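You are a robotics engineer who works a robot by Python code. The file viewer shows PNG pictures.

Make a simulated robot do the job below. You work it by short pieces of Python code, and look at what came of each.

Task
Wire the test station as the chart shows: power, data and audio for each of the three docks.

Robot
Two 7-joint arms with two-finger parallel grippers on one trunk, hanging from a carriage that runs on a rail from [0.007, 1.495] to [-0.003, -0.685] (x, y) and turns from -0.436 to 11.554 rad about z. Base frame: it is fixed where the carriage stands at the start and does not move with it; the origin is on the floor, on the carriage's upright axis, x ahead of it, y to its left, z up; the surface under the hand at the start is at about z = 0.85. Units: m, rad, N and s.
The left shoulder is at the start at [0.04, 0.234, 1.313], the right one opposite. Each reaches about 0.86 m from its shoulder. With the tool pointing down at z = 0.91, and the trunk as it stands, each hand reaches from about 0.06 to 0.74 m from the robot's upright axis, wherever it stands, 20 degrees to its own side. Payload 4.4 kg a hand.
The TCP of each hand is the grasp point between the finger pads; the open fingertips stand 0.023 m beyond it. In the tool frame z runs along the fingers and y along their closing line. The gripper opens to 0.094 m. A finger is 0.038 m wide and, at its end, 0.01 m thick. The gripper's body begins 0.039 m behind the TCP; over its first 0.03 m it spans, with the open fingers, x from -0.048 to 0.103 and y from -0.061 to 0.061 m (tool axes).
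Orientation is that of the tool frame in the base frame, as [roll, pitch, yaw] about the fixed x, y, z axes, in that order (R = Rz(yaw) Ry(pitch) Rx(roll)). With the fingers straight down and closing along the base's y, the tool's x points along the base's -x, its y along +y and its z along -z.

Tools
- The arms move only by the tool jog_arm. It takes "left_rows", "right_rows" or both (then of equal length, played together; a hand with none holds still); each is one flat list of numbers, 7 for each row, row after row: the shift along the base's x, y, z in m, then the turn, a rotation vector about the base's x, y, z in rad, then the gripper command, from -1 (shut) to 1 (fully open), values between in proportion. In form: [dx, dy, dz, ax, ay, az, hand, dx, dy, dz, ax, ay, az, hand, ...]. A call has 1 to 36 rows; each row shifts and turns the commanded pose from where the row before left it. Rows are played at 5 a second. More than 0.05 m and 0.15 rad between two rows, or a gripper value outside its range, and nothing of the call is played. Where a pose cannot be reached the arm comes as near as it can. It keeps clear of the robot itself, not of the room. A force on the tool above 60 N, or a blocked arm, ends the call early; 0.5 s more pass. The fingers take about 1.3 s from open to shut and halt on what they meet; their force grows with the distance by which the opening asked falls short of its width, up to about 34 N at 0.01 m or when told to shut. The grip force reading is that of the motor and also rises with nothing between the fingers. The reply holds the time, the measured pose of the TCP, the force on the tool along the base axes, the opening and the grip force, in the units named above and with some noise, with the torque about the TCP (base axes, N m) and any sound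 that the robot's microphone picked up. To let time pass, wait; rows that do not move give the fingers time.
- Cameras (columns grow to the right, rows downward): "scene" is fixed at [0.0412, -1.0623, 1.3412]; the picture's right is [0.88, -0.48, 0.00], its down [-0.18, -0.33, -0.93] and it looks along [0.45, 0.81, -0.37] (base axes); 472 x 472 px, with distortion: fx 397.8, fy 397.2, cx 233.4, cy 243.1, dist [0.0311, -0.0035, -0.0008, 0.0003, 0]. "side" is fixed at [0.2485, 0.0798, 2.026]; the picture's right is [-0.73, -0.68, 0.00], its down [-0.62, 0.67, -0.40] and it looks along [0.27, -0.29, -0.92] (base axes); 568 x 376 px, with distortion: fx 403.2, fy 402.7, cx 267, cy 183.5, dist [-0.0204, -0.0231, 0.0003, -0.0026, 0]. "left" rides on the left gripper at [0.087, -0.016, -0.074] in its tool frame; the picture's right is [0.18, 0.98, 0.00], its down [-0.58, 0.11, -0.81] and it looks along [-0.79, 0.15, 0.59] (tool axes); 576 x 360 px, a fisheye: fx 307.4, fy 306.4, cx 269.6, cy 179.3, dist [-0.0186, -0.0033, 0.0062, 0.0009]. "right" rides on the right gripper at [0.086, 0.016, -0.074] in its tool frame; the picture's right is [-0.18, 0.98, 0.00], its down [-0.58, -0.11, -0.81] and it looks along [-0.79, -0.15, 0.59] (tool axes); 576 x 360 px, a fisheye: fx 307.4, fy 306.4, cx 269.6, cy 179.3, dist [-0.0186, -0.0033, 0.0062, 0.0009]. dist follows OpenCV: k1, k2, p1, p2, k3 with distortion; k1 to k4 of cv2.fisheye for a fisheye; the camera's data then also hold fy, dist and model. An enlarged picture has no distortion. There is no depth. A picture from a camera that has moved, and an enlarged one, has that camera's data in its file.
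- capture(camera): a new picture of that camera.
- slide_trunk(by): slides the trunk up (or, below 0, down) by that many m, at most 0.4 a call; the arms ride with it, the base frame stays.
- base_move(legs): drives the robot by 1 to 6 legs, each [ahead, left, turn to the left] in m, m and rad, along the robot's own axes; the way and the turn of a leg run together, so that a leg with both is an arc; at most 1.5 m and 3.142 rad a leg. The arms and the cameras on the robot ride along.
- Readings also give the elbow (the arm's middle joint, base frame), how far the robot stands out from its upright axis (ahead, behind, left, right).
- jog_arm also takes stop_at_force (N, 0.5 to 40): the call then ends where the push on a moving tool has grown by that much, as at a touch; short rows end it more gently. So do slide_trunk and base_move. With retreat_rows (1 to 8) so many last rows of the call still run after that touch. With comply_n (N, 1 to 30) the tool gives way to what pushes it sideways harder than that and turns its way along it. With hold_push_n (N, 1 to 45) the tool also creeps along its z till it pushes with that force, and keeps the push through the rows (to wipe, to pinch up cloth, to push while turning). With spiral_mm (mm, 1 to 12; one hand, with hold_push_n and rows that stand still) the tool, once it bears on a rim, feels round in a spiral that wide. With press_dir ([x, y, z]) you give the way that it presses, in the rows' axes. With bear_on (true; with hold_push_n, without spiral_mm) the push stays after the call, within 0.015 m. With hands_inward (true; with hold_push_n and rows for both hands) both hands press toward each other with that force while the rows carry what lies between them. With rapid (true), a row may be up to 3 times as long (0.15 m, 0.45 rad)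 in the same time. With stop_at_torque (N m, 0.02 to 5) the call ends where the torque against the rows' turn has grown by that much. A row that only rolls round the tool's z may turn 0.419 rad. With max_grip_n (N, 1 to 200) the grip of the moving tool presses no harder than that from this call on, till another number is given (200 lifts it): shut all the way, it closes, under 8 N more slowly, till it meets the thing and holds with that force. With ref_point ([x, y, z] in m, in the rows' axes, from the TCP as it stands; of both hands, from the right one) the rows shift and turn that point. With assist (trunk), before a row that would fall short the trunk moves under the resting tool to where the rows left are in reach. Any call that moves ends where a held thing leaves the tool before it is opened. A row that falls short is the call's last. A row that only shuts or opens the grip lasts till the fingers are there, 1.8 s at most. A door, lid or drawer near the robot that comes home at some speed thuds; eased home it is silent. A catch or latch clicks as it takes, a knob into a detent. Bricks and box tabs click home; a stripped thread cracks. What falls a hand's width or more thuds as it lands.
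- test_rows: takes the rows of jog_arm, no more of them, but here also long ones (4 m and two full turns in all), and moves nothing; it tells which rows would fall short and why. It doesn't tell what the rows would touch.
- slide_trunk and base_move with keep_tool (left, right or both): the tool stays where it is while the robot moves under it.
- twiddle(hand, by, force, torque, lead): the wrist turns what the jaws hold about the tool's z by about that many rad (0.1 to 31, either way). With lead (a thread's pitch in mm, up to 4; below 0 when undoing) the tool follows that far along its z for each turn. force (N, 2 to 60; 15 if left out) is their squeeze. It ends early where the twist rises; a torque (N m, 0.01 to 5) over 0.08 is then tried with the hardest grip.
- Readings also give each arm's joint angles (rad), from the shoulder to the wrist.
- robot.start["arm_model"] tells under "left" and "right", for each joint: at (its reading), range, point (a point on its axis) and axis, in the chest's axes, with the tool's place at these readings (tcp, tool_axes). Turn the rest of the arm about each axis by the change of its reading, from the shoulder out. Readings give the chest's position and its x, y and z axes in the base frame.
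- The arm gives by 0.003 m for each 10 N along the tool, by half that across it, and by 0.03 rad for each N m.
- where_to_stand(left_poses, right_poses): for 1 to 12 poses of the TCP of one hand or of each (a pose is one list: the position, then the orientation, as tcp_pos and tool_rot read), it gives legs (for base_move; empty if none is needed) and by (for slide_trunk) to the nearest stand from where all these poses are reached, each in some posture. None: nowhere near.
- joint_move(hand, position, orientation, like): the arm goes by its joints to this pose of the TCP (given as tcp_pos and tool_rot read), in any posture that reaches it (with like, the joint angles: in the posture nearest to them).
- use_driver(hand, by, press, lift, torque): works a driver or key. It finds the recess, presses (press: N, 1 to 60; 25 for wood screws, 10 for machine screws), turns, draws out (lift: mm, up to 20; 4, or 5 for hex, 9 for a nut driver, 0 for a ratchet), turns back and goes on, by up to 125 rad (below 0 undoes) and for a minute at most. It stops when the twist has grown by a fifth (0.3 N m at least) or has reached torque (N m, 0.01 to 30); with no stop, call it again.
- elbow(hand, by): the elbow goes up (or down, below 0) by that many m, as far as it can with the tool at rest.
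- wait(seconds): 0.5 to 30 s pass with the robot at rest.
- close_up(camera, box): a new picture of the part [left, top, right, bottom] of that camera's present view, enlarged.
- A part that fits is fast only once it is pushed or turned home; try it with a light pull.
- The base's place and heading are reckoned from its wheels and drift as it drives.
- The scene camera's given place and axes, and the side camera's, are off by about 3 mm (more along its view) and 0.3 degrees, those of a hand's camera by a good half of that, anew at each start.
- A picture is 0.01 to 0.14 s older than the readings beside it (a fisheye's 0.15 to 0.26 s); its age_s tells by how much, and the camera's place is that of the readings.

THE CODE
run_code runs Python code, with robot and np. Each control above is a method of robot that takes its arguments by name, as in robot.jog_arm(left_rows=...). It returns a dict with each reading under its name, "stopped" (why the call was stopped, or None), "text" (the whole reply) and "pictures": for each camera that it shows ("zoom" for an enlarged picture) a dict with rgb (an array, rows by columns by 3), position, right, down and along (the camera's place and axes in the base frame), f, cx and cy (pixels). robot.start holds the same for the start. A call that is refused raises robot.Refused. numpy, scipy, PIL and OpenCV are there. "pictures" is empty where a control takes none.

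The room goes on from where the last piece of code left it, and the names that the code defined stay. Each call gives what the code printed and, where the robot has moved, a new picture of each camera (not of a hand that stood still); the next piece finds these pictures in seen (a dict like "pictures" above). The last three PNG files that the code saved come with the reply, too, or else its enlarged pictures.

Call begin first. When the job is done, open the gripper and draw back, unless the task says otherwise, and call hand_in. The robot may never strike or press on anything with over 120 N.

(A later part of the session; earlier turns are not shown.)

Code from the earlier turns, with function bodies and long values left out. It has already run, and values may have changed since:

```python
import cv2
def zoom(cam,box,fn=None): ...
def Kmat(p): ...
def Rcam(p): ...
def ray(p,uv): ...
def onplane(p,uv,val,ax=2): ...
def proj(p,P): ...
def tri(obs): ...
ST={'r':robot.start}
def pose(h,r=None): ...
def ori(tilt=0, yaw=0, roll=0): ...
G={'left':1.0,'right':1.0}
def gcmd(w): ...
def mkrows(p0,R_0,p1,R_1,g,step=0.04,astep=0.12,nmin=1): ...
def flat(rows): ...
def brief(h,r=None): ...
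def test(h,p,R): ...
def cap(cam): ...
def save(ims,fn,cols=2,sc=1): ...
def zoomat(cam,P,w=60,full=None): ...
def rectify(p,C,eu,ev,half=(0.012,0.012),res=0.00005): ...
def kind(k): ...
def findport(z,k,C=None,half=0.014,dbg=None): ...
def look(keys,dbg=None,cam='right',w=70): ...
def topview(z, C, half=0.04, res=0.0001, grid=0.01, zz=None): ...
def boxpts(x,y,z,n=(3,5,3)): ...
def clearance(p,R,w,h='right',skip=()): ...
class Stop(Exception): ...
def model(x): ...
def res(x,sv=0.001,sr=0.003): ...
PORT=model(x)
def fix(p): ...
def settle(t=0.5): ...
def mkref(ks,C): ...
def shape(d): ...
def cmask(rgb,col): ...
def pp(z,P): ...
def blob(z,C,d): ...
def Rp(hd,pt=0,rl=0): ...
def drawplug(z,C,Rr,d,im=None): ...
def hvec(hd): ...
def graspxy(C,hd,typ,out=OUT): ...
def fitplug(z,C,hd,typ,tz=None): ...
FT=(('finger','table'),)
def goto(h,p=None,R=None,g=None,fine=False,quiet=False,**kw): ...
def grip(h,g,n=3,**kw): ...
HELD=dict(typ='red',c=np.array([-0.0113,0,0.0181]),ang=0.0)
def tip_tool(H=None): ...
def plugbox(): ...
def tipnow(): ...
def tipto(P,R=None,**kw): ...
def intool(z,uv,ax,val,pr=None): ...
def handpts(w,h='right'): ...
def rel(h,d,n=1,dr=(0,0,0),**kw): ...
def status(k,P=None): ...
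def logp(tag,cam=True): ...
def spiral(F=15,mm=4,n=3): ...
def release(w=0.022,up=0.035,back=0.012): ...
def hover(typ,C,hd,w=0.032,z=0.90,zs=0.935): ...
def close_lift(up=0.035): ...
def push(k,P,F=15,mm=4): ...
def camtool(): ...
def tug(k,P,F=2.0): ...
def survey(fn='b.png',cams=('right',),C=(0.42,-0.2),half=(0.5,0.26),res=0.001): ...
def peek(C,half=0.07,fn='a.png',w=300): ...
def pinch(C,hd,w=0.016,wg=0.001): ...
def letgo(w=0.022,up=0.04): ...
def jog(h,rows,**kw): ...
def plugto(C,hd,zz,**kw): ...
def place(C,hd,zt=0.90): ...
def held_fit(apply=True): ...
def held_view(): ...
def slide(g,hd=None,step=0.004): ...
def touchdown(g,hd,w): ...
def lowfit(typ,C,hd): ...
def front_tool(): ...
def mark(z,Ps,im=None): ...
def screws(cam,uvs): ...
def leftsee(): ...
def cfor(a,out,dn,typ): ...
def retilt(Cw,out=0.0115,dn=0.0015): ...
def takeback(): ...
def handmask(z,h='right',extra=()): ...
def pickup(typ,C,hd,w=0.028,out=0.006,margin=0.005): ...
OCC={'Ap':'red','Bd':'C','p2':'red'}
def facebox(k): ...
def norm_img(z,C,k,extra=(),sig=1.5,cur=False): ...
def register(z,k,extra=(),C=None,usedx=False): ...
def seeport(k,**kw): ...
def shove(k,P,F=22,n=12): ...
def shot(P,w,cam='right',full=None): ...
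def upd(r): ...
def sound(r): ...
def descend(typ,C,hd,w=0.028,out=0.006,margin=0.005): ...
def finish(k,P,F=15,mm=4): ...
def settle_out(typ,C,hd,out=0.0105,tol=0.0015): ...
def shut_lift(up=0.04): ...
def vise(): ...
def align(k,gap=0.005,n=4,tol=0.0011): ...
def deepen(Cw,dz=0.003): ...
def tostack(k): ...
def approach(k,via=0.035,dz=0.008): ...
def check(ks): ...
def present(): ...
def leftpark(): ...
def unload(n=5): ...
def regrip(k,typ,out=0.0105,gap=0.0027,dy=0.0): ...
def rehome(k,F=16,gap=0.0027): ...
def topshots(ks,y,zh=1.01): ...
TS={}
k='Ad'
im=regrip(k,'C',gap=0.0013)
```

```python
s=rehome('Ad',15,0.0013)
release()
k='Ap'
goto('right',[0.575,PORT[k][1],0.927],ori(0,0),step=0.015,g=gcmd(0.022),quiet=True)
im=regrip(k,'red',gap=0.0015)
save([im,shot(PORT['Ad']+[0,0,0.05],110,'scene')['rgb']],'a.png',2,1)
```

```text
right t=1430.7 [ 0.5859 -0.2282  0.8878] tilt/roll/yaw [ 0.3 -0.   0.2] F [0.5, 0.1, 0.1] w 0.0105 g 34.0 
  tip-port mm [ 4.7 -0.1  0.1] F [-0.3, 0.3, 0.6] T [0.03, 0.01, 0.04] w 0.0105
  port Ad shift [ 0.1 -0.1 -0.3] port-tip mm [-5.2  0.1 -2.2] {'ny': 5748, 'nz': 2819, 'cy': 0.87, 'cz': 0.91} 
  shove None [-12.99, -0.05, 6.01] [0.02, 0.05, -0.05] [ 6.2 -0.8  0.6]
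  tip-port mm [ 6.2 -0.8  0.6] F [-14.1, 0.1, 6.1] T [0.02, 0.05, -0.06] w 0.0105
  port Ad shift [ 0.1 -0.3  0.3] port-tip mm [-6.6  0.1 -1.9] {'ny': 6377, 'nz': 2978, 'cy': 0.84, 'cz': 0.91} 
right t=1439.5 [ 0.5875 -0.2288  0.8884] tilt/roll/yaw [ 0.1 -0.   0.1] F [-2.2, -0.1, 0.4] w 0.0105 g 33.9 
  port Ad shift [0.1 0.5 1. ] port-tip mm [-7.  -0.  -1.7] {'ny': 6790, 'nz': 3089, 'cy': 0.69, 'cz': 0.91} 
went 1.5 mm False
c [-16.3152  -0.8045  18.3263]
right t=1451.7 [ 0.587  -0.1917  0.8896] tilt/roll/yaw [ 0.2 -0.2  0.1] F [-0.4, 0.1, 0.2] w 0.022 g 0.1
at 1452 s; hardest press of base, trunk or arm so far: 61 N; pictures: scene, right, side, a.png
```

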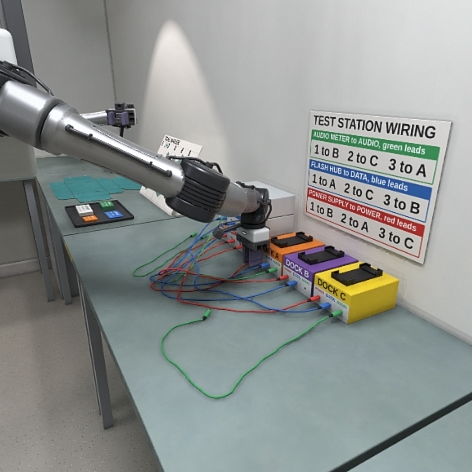

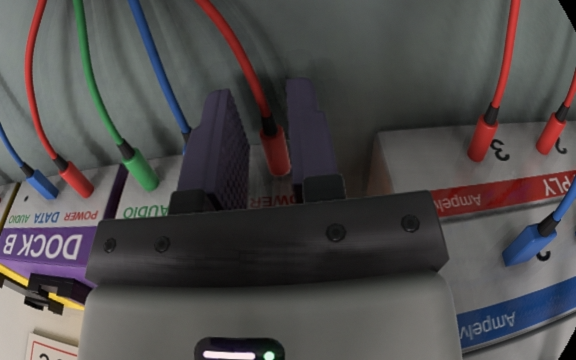

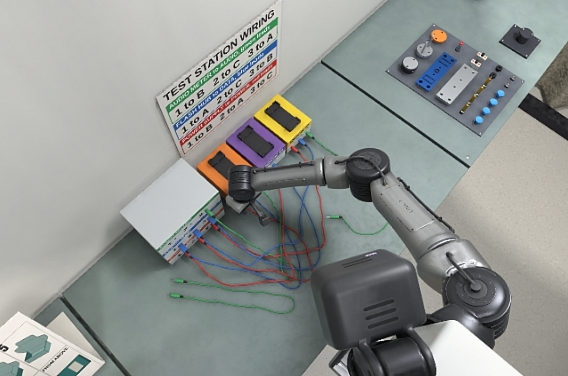

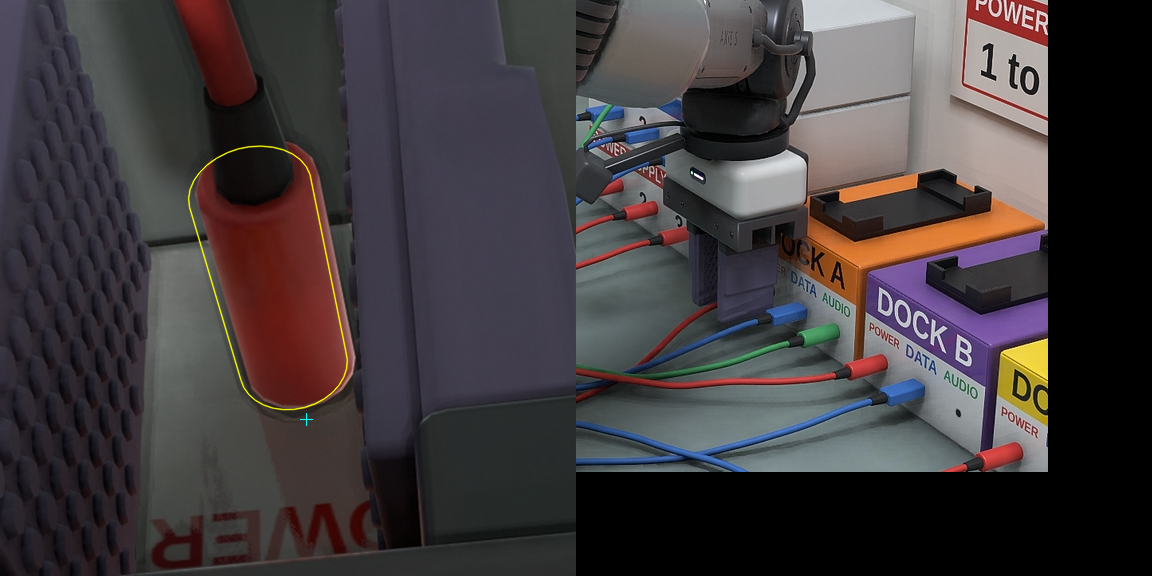

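```python
s=rehome('Ap',15,0.0015)
release()
goto('right',[0.55,-0.22,0.97],ori(0,0),quiet=True)
goto('right',[0.54,-0.26,1.02],ori(0,0),g=gcmd(0.07),quiet=True)
goto('right',[0.54,-0.29,1.07],ori(-22,-50),quiet=True)
for ks,y in [(['Bp','Bd'],-0.34),(['Ap','Ad','Aa'],-0.245)]:
    for k_,im in zip(ks,topshots(ks,y,1.015)): TS[k_]=im
save([TS[k_] for k_ in ['Ap','Ad','Aa','Bp','Bd','Cd']],'b.png',3,1)
```

```text
right t=1454.5 [ 0.5863 -0.1918  0.8891] tilt/roll/yaw [ 0.2 -0.1  0.1] F [-0.3, 2.5, 0.2] w 0.0093 g 33.9 
  tip-port mm [ 7.  -0.   0.1] F [-0.3, 2.8, 0.4] T [0.06, 0.02, 0.09] w 0.0093
  port Ap shift [0.1 3.2 0.8] port-tip mm [-8.5  1.3 -0.5] {'ny': 5342, 'nz': 3038, 'cy': 0.76, 'cz': 0.89} 
  shove None [-12.43, 2.21, 5.53] [0.06, 0.12, 0.05] [ 9.6 -0.1  0.3]
  tip-port mm [ 9.6 -0.2  0.2] F [-16.8, 3.0, 6.9] T [0.07, 0.09, 0.07] w 0.0093
  port Ap shift [ 0.  -0.3 -0.2] port-tip mm [-8.9  0.1 -0.9] {'ny': 4436, 'nz': 3316, 'cy': 0.92, 'cz': 0.93} 
right t=1463.2 [ 0.589  -0.1918  0.8895] tilt/roll/yaw [-0.2 -0.   0.1] F [-2.3, -1.3, -2.1] w 0.0093 g 34.1 
  port Ap shift [-0.   1.2 -1.9] port-tip mm [-8.  -0.5 -1.5] {'ny': 5414, 'nz': 3349, 'cy': 0.94, 'cz': 0.96} 
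went 2.6 mm False
at 1481 s; hardest press of base, trunk or arm so far: 61 N; pictures: scene, right, side, b.png
```

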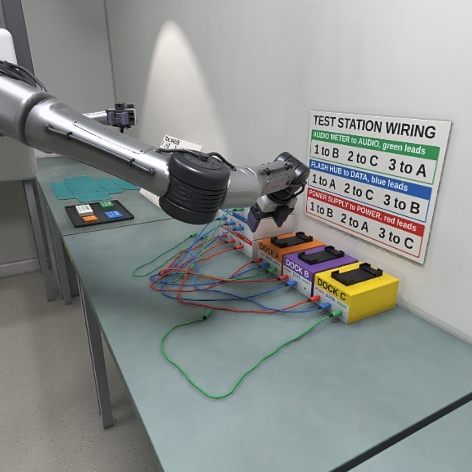

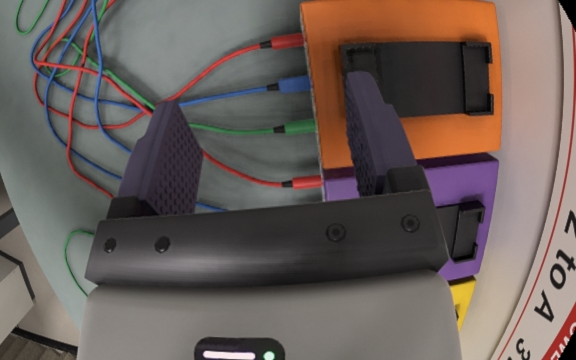

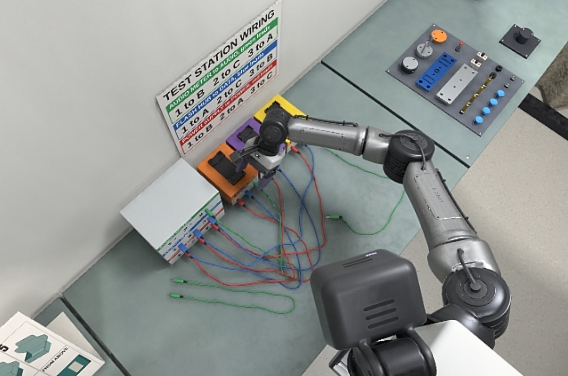

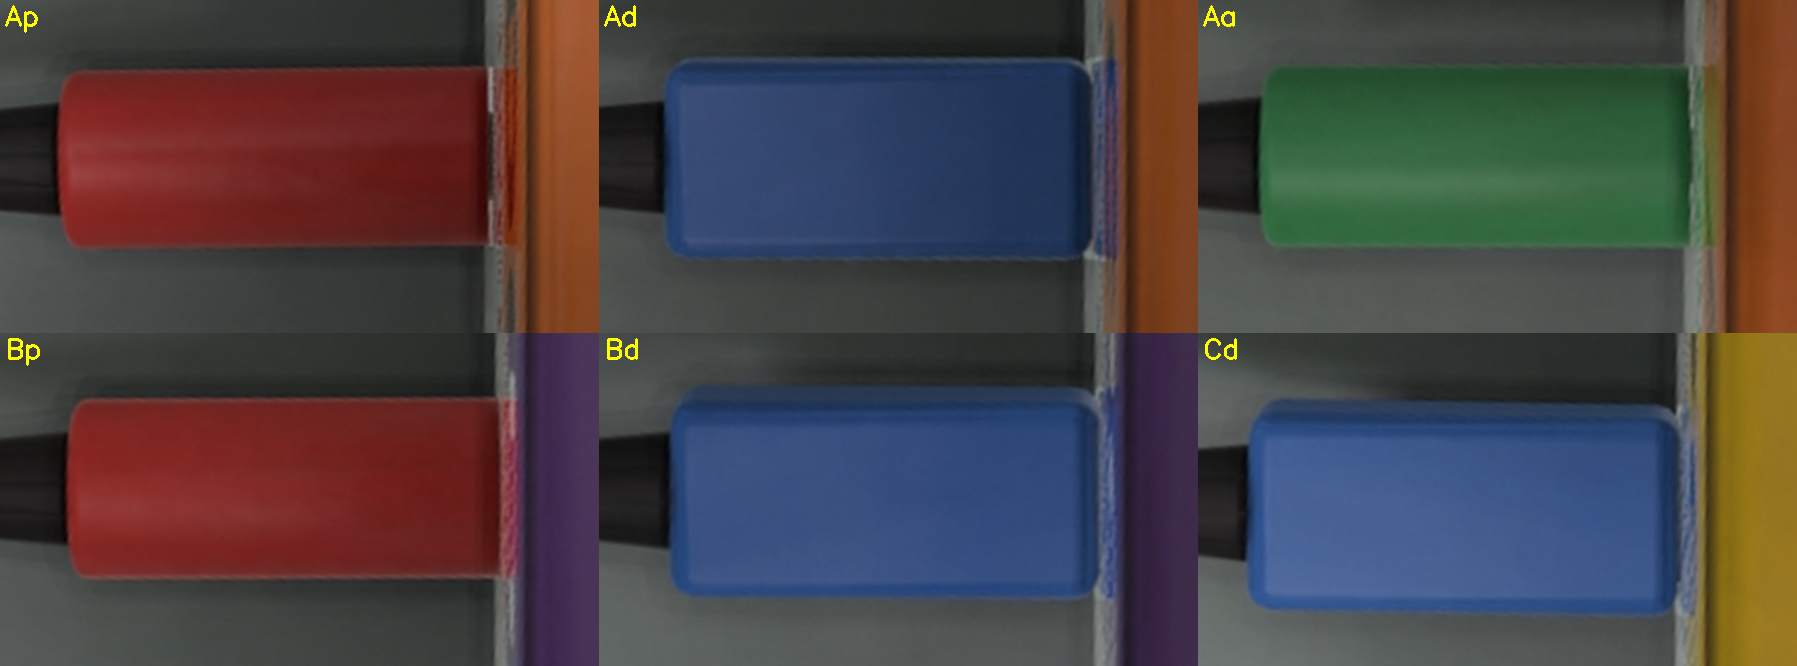

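```python
goto('right',[0.585,-0.235,1.135],ori(-32,-90),quiet=True)
def topshots2(ks,y,zh=1.135,x=0.594):
    goto('right',[x,y,zh],ori(-32,-90),quiet=True,fine=True)
    out=[]
    for k in ks:
        try:
            z=shot(PORT[k]+[-0.012,0,0],56)
            im,back=rectify(z,PORT[k]+[-0.012,0,0],[1,0,0],[0,-1,0],(0.018,0.012),0.00006)
        except Exception as e:
            print(k,e);im=np.zeros((400,600,3),np.uint8)
        im=im.copy();cv2.putText(im,k,(5,25),0,0.9,(255,255,0),2);out.append(im)
    return out
ims=topshots2(['d3','p3'],-0.145)+topshots2(['d2','p2'],-0.095)+topshots2(['d1','p1'],-0.04)
save([ims[i] for i in (0,2,4,1,3,5)],'c.png',3,1)
```

```text
at 1496 s; hardest press of base, trunk or arm so far: 61 N; pictures: scene, right, side, c.png
```

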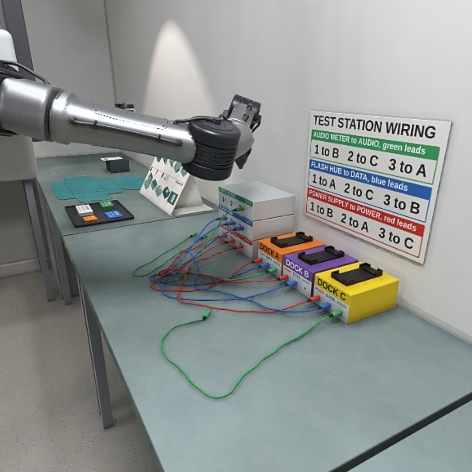

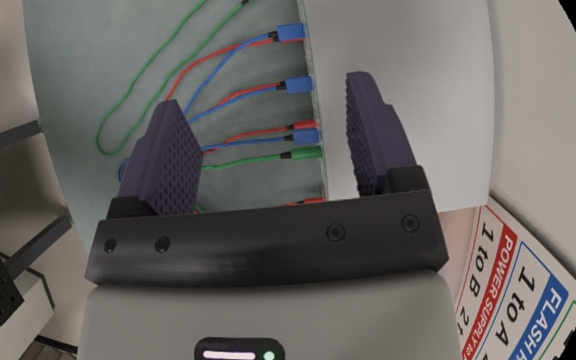

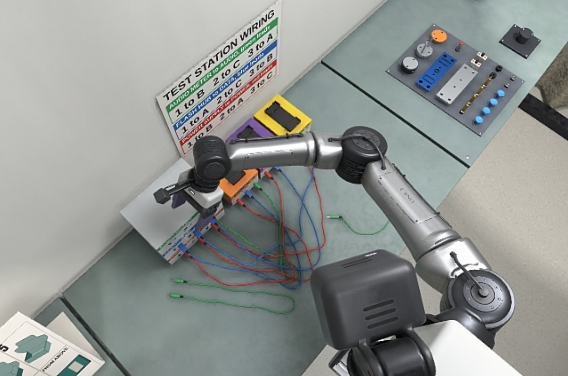

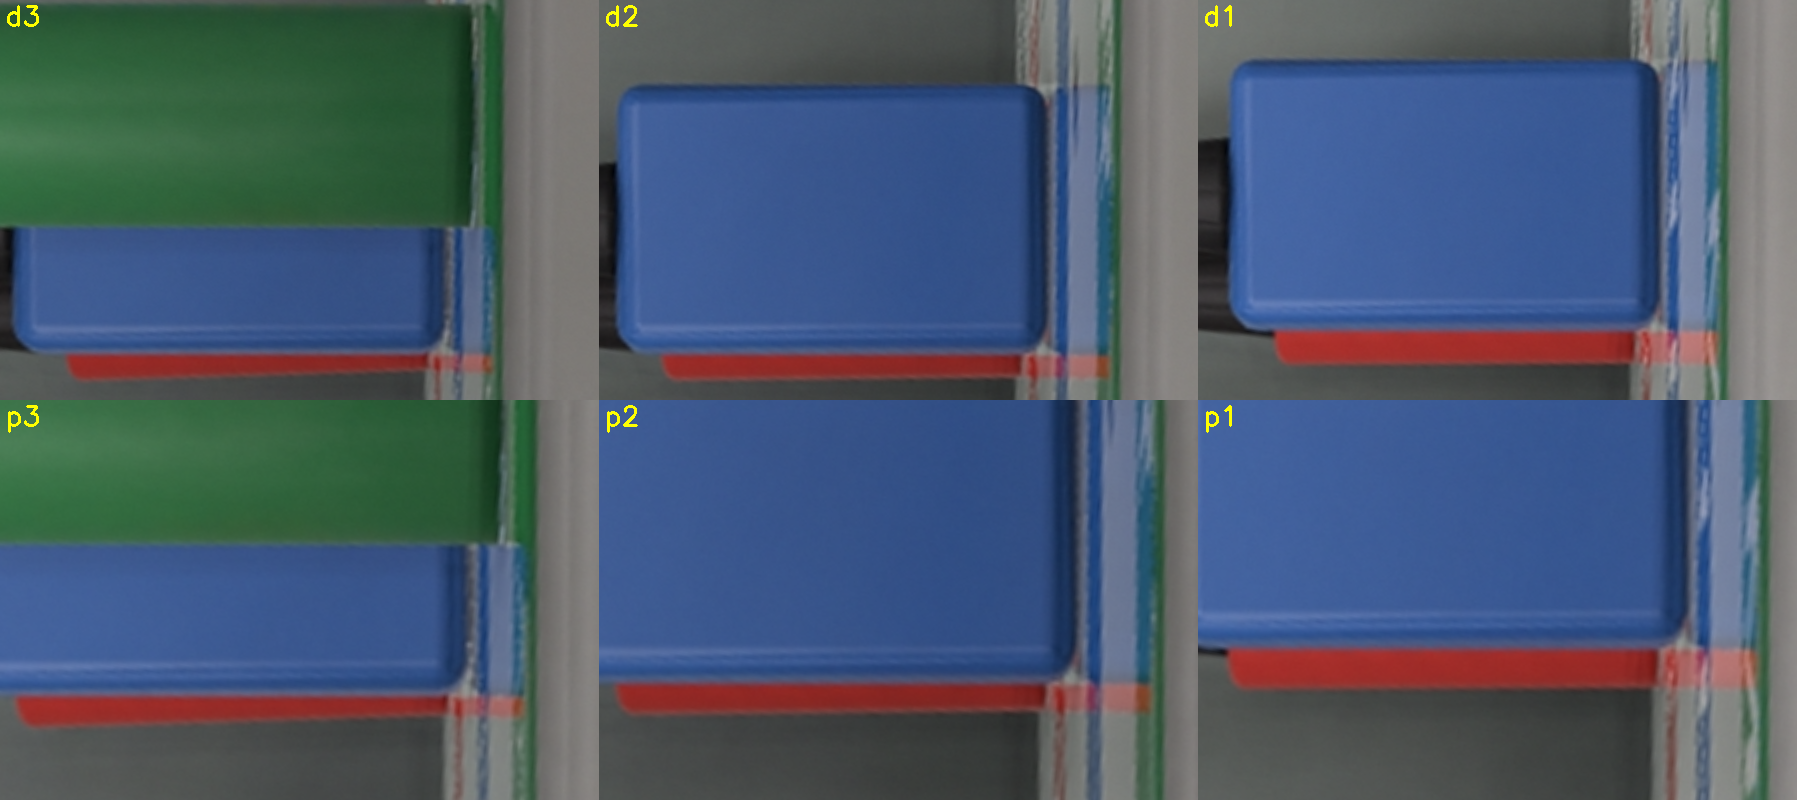

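```python
goto('right',[0.50,-0.15,1.14],ori(-18,-45),quiet=True)
goto('right',[0.40,-0.30,1.04],ori(0,10),g=gcmd(0.04),quiet=True)
goto('right',[0.345,-0.37,0.96],ori(0,45),quiet=True)
C,hd,im=hover('green',np.array([0.362,-0.357,0.855]),45,w=0.036)
im2=peek(C,0.06,None,w=250)
save([im,im2],'a.png',2,1)
```

```text
plug [ 0.3642 -0.3562  0.8557] 43.2 rms 0.15
at 1506 s; hardest press of base, trunk or arm so far: 61 N; pictures: scene, right, side, a.png
```

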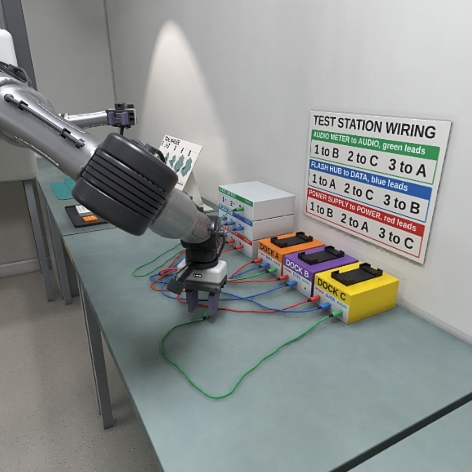

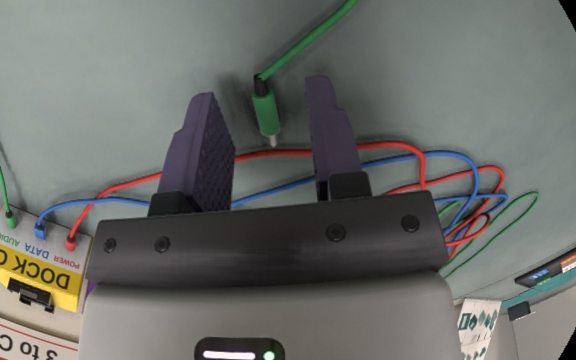

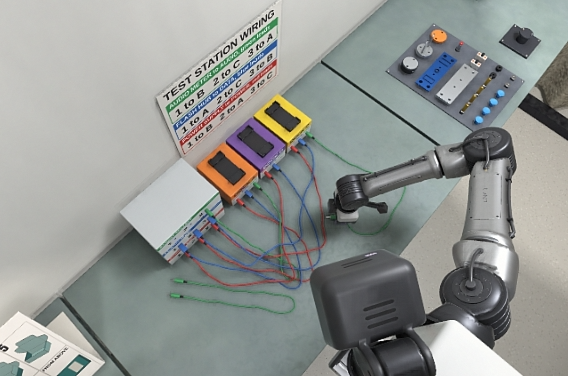

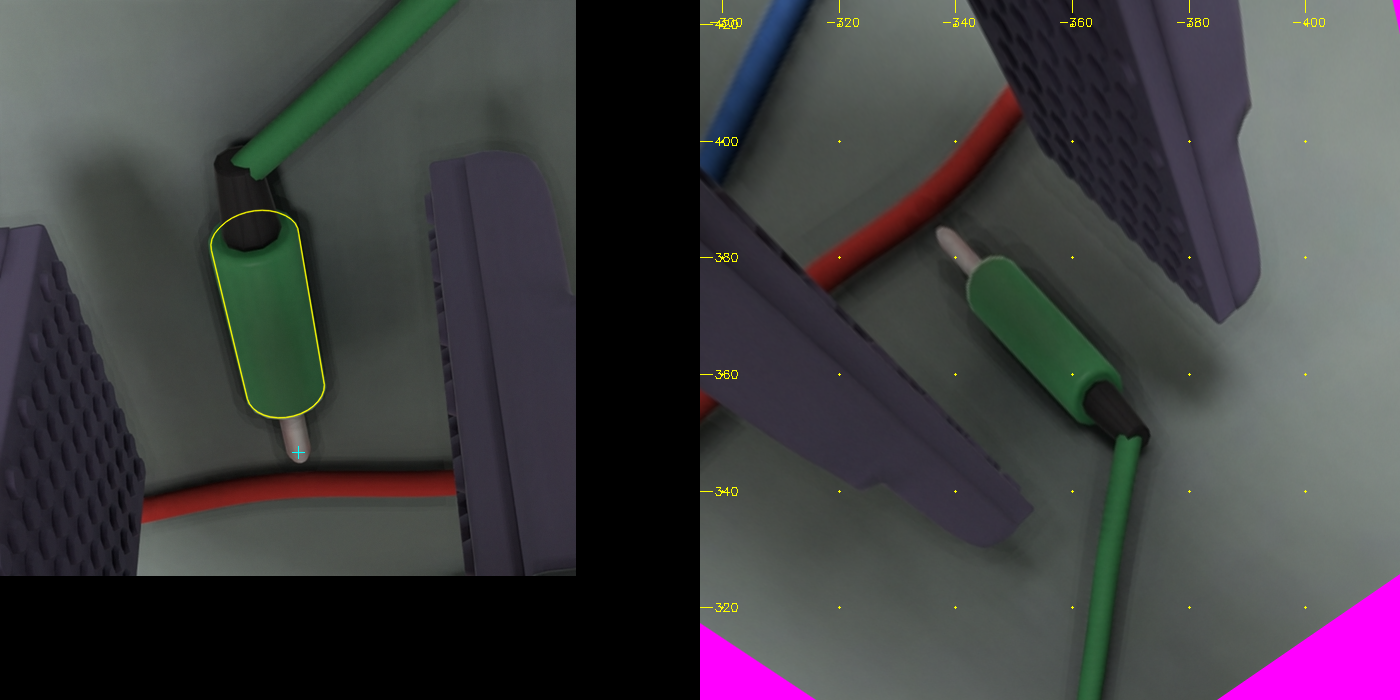

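```python
ims=pickup('green',C,hd,w=0.042,out=0.0065)
print(HELD)
save(ims,'b.png',2,1)
```

```text
low: tool [-11.9  -0.9  24.6] out 5.4 hd 43.6 rms 0.10
right t=1509.7 [ 0.3543 -0.3653  0.8732] tilt/roll/yaw [ 0.1  0.1 43.3] F [0.0, 0.1, 3.2] w 0.0423 g 0.1 
  down: tool [-12.8  -0.7  17.8] out 6.3 hd 43.6 rms 0.09
right t=1513.4 [ 0.3511 -0.3666  0.9066] tilt/roll/yaw [ 0.1  0.1 43.3] F [0.8, -0.2, -0.3] w 0.0096 g 33.5 
  held dz 0.0 mm
{'typ': 'green', 'c': array([-0.0128, -0.0012,  0.0178]), 'ang': 0.0}
at 1513 s; hardest press of base, trunk or arm so far: 61 N; pictures: scene, right, side, b.png
```

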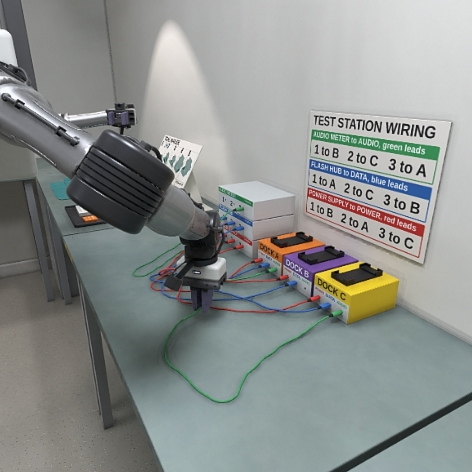

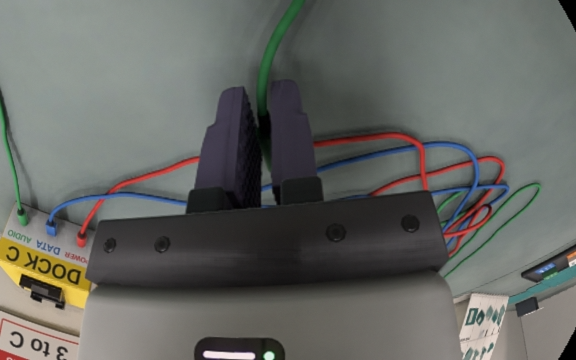

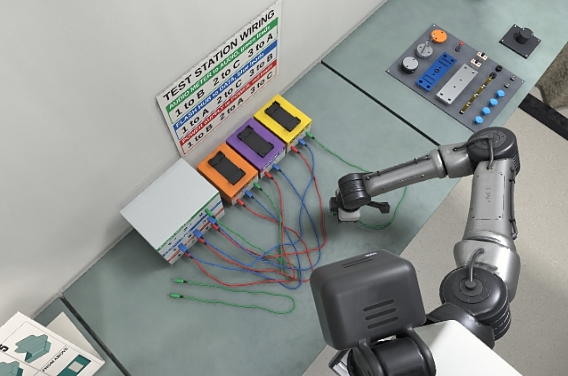

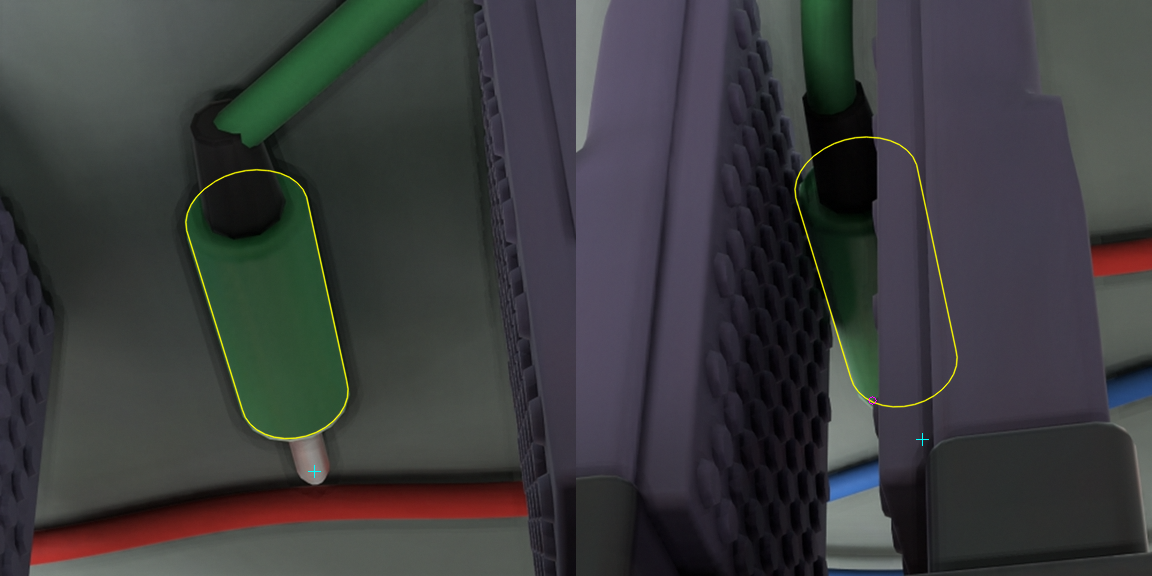

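```python
k='a2'
goto('right',[0.36,-0.33,1.02],ori(0,35),step=0.025,quiet=True)
goto('right',[0.42,-0.12,1.05],ori(0,20),step=0.025)
r=goto('right',[0.48,-0.035,1.045],ori(0,5),step=0.012,stop_at_force=4,ok=True)
if not r['stopped']:
    r=tipto([0.575,PORT[k][1],PORT[k][2]+0.015],ori(0,0),step=0.012,stop_at_force=4,ok=True)
print(r['stopped'])
if not r['stopped']:
    P,dbg=approach(k,via=0.02,dz=0.005)
    brief('right')
    save([dbg],'c.png',1,1)
    save([shot(PORT[k],160)['rgb'],shot(PORT[k],80,'scene')['rgb']],'d.png',2,1)
```

```text
right t=1518.3 [ 0.4175 -0.1211  1.048 ] tilt/roll/yaw [-0.2  0.  19.9] F [-0.6, 0.8, 0.3] w 0.0096 g 33.9 
right t=1523.5 [ 0.4826 -0.0322  1.0456] tilt/roll/yaw [-0.2  0.   4.8] F [-1.2, -0.4, -0.2] w 0.0096 g 33.6 
right t=1526.8 [ 0.5356 -0.0287  1.0284] tilt/roll/yaw [ 0.2 -0.1 -0.1] F [-0.7, -0.4, -0.6] w 0.0096 g 34.2 
None
  port a2 shift [-0.   0.6 -0.9] port-tip mm [ 8.6 -0.9 -0.2] {'ny': 6243, 'nz': 14700, 'cy': 0.97, 'cz': 0.92} 
  port a2 shift [ 0.   0.8 -0.8] port-tip mm [ 4.4  0.2 -0.6] {'ny': 6679, 'nz': 15641, 'cy': 0.97, 'cz': 0.92} 
right t=1530.8 [ 0.5769 -0.0286  1.013 ] tilt/roll/yaw [-0.3  0.1 -0.1] F [1.0, -0.1, -0.8] w 0.0096 g 34.1
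at 1531 s; hardest press of base, trunk or arm so far: 61 N; pictures: scene, right, side, c.png, d.png
```

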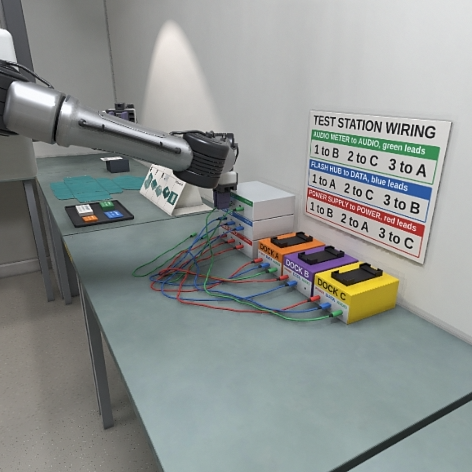

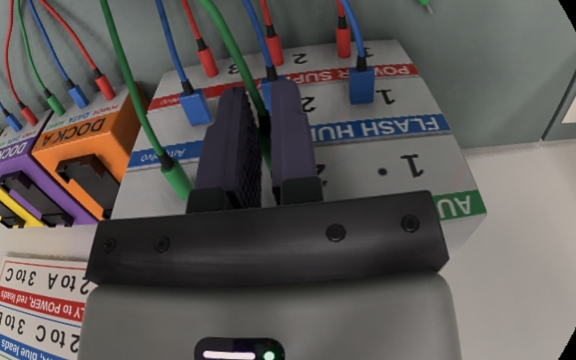

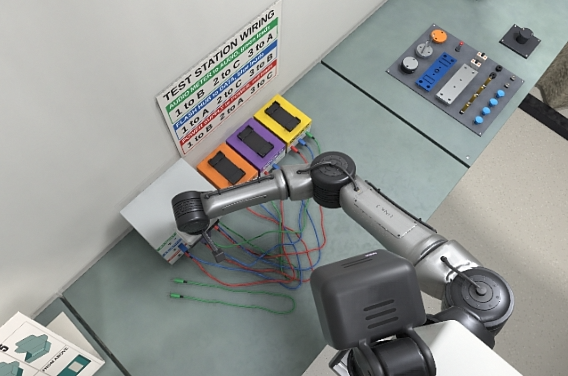

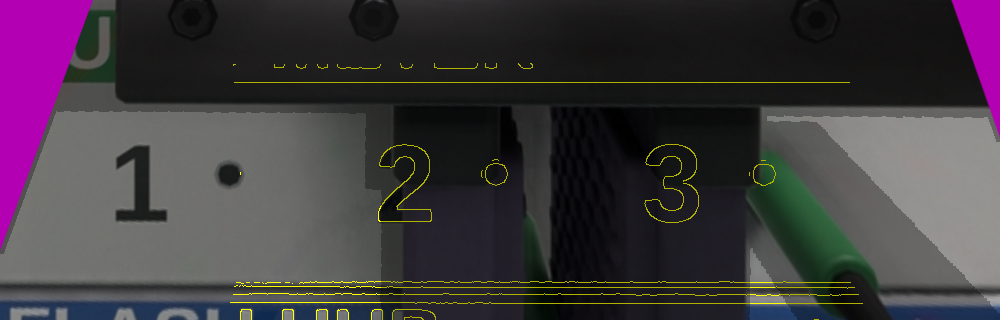

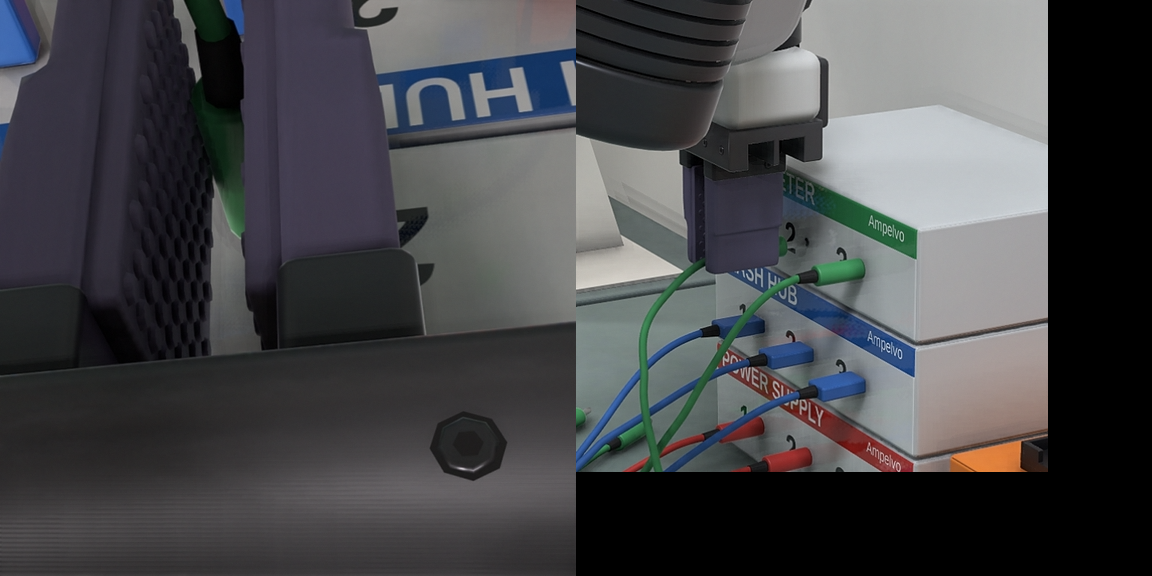

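```python
def finish2(k,P,F=15):
    d,snap=push(k,P,F,4)
    seeport(k)
    if not snap and d>0.004:
        d,snap=shove(k,P,18,10);seeport(k)
    if not snap: print('NO SNAP');return None
    unload();OCC[k]=HELD['typ'];release()
    y=PORT[k][1];goto('right',[0.55,y-0.005,PORT[k][2]+0.075],ori(0,0),g=gcmd(0.07),quiet=True)
    return shot(PORT[k]+[-0.012,0,0],90)
z=finish2(k,P)
save(([z['rgb']] if z else [])+[shot(PORT[k],70,'scene')['rgb']],'a.png',2,1)
```

```text
!! 1535.2 heard: snap
   >> the right tool went since the first touch: [0.0098, 0.0002, 0.0008]
   stopped in row 3 (right hand): it sank and bears again, or is held from two sides; the commanded pose is now the measured one
  tip-port mm [9.4 0.1 0.9] F [-4.8, 0.3, 0.0] T [0.0, 0.08, 0.02] w 0.0096
  port a2 shift [ 0.1 -0.2 -0.2] port-tip mm [-10.4  -0.1  -0.2] {'ny': 7171, 'nz': 23977, 'cy': 0.98, 'cz': 0.89} 
right t=1537.2 [ 0.5911 -0.0282  1.0143] tilt/roll/yaw [-1.8 -0.1 -0.2] F [-3.4, -0.9, -0.5] w 0.0096 g 34.1
at 1543 s; hardest press of base, trunk or arm so far: 61 N; pictures: scene, right, side, a.png
```

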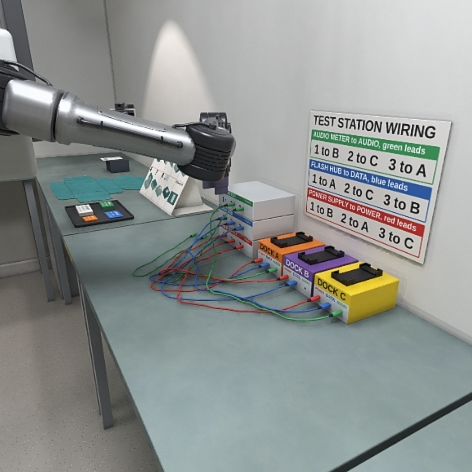

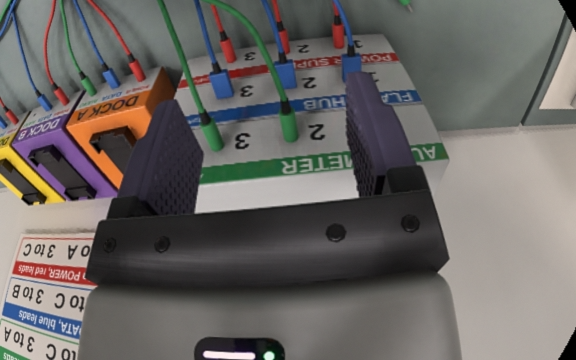

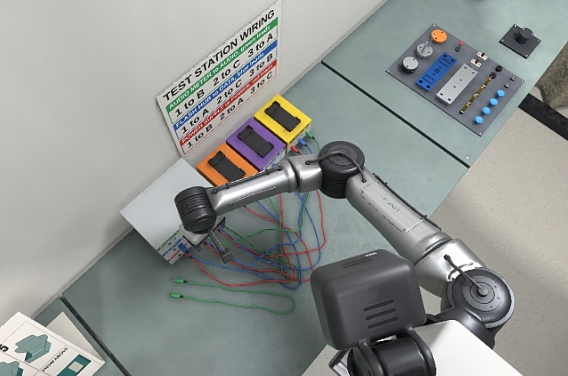

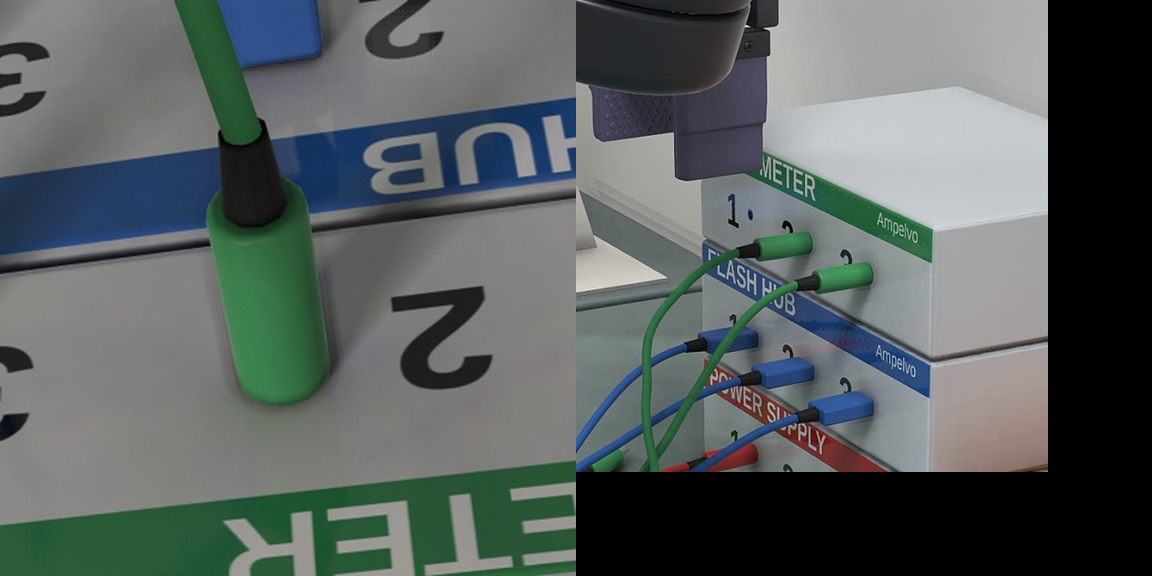

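```python
goto('right',[0.50,0.03,1.08],ori(0,20),quiet=True)
goto('right',[0.505,0.085,1.03],ori(0,33),g=gcmd(0.08))
print(ST['r']['right_joint angles'],ST['r']['right_elbow'])
peek([0.52,0.07],0.10,'b.png',w=230)
for p_,R_ in [([0.538,0.069,0.873],ori(0,35)),([0.48,0.17,0.93],ori(0,45)),([0.54,0.12,0.873],ori(0,35))]:
    print(clearance(np.array(p_),R_,0.015,'right',FT));test('right',p_,R_)
```

```text
right t=1546.3 [0.5046 0.0877 1.0302] tilt/roll/yaw [-0.2  0.3 32.7] F [-0.4, 1.0, 0.8] w 0.0803 g 0.0 
[1.248, 0.065, -1.473, 1.408, 1.244, -1.59, 0.75] [0.3967, -0.22, 1.1968]
(0.0184, 'wrist', 'stack')
(0.1136, 'body', 'stack')
(0.027, 'wrist', 'stack')
at 1546 s; hardest press of base, trunk or arm so far: 61 N; pictures: scene, right, side, b.png
```

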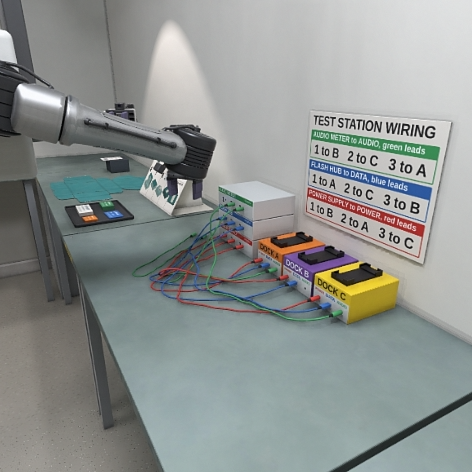

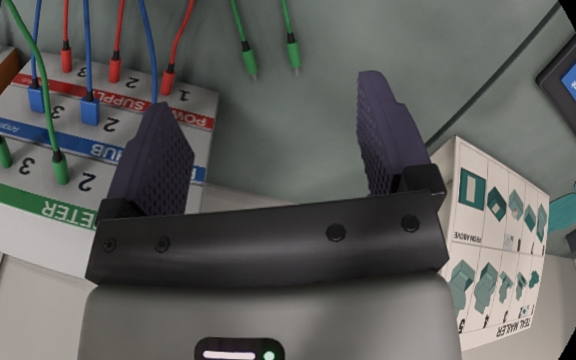

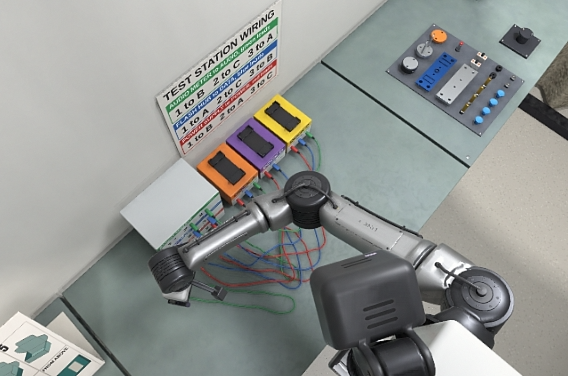

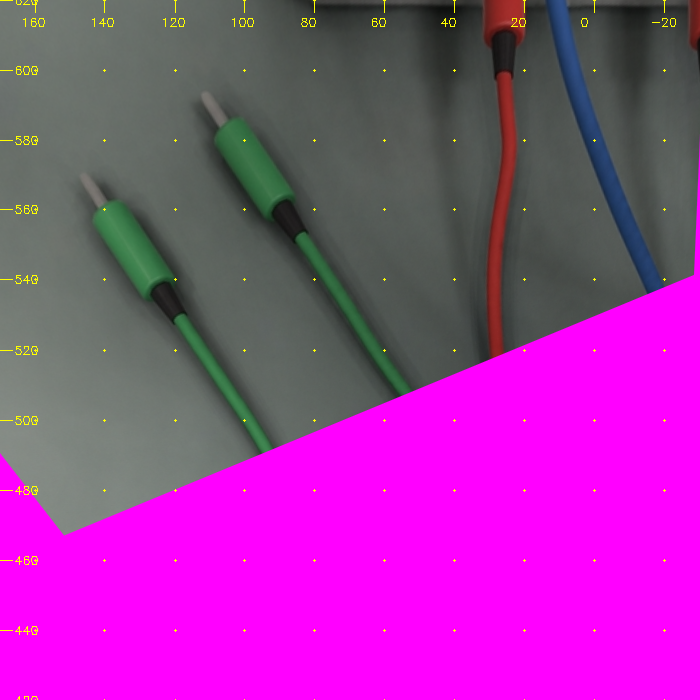

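```python
for p_,R_ in [([0.535,0.072,0.873],ori(0,33)),([0.48,0.17,0.93],ori(0,45)),([0.54,0.125,0.873],ori(0,33))]:
    t=test('right',p_,R_);print(t[:500]);print('--')
```

```text
every row is in reach
--
every row is in reach
--
every row is in reach
--
at 1546 s; hardest press of base, trunk or arm so far: 61 N; pictures: scene, side
```

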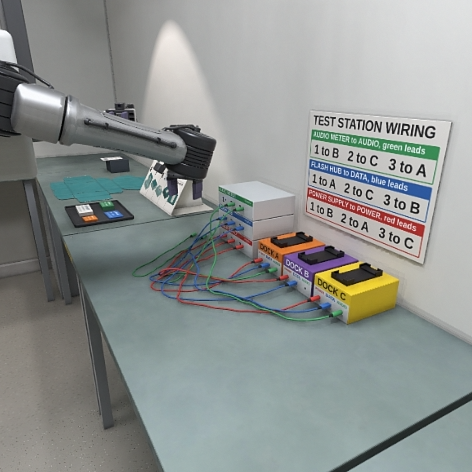

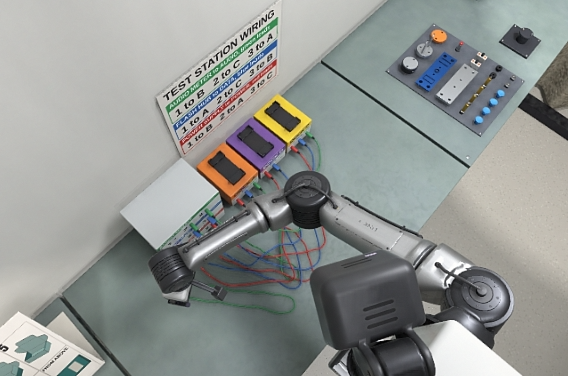

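```python
goto('right',[0.52,0.085,0.97],ori(0,33),g=gcmd(0.018),step=0.02,quiet=True)
r=goto('right',[0.534,0.0725,0.91],ori(0,33),step=0.01,stop_at_force=5,ok=True)
print(ST['r']['right_elbow'])
im=peek([0.54,0.07],0.06,None,w=250)
save([im,shot([0.55,0.05,0.95],130,'scene')['rgb'],shot([0.55,0.05,0.95],130,'side')['rgb']],'c.png',3,1)
```

```text
right t=1551.7 [0.5356 0.0727 0.9105] tilt/roll/yaw [-0.1 -0.3 32.8] F [0.4, -0.1, -0.1] w 0.018 g 0.0 
[0.3742, -0.2009, 1.1462]
at 1552 s; hardest press of base, trunk or arm so far: 61 N; pictures: scene, right, side
```

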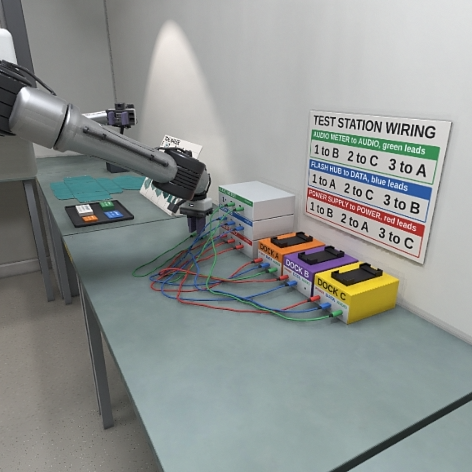

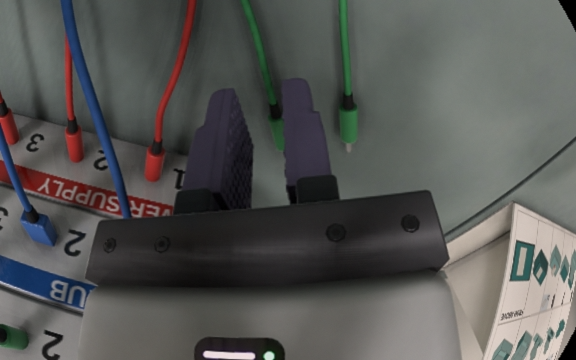

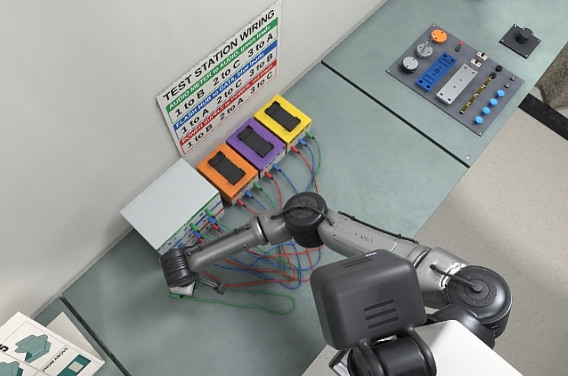

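```python
save([im,shot([0.55,0.05,0.95],110,'scene')['rgb']],'d.png',2,1)
```

```text
at 1552 s; hardest press of base, trunk or arm so far: 61 N; pictures: d.png
```

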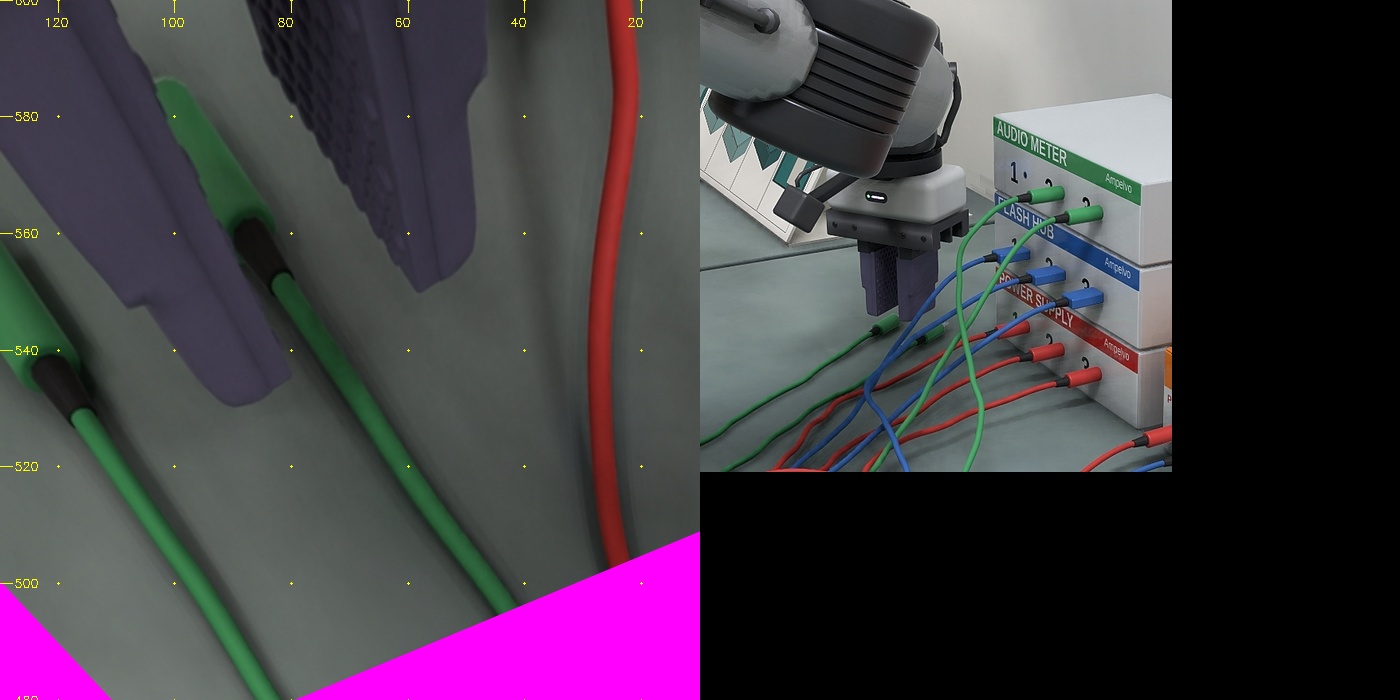

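```python
goto('right',[0.531,0.0685,0.90],ori(0,34),g=gcmd(0.016),quiet=True,step=0.01)
r=goto('right',[0.531,0.0685,0.879],ori(0,34),skip=FT,step=0.006,stop_at_force=3,ok=True)
if not r['stopped']:
    upd(robot.jog_arm(right_rows=flat([[0]*6+[G['right']]]*8),hold_push_n=2.5));settle();brief('right')
    grip('right',gcmd(0.001),5);settle();brief('right')
    goto('right',[0.525,0.072,0.895],ori(0,34),skip=FT,step=0.008,margin=0.001)
    save([cap('right')['rgb'],shot([0.52,0.05,0.9],110,'scene')['rgb']],'a.png',2,1)
```

```text
right t=1555.0 [0.5314 0.067  0.878 ] tilt/roll/yaw [ 0.2 -0.1 34.1] F [0.4, 0.0, -0.1] w 0.0156 g 0.1 
right t=1557.3 [0.5296 0.0685 0.8727] tilt/roll/yaw [ 0.1  0.  34.1] F [-1.1, -1.5, 2.9] w 0.0156 g 0.0 
right t=1559.6 [0.53   0.0683 0.8727] tilt/roll/yaw [-0.1 -0.1 34.2] F [-0.5, -1.1, 2.6] w 0.003 g 34.1 
right t=1561.2 [0.527  0.0724 0.8932] tilt/roll/yaw [ 0.1  0.  33.7] F [-0.1, -0.9, 0.2] w 0.003 g 33.6
at 1561 s; hardest press of base, trunk or arm so far: 61 N; pictures: scene, right, side, a.png
```

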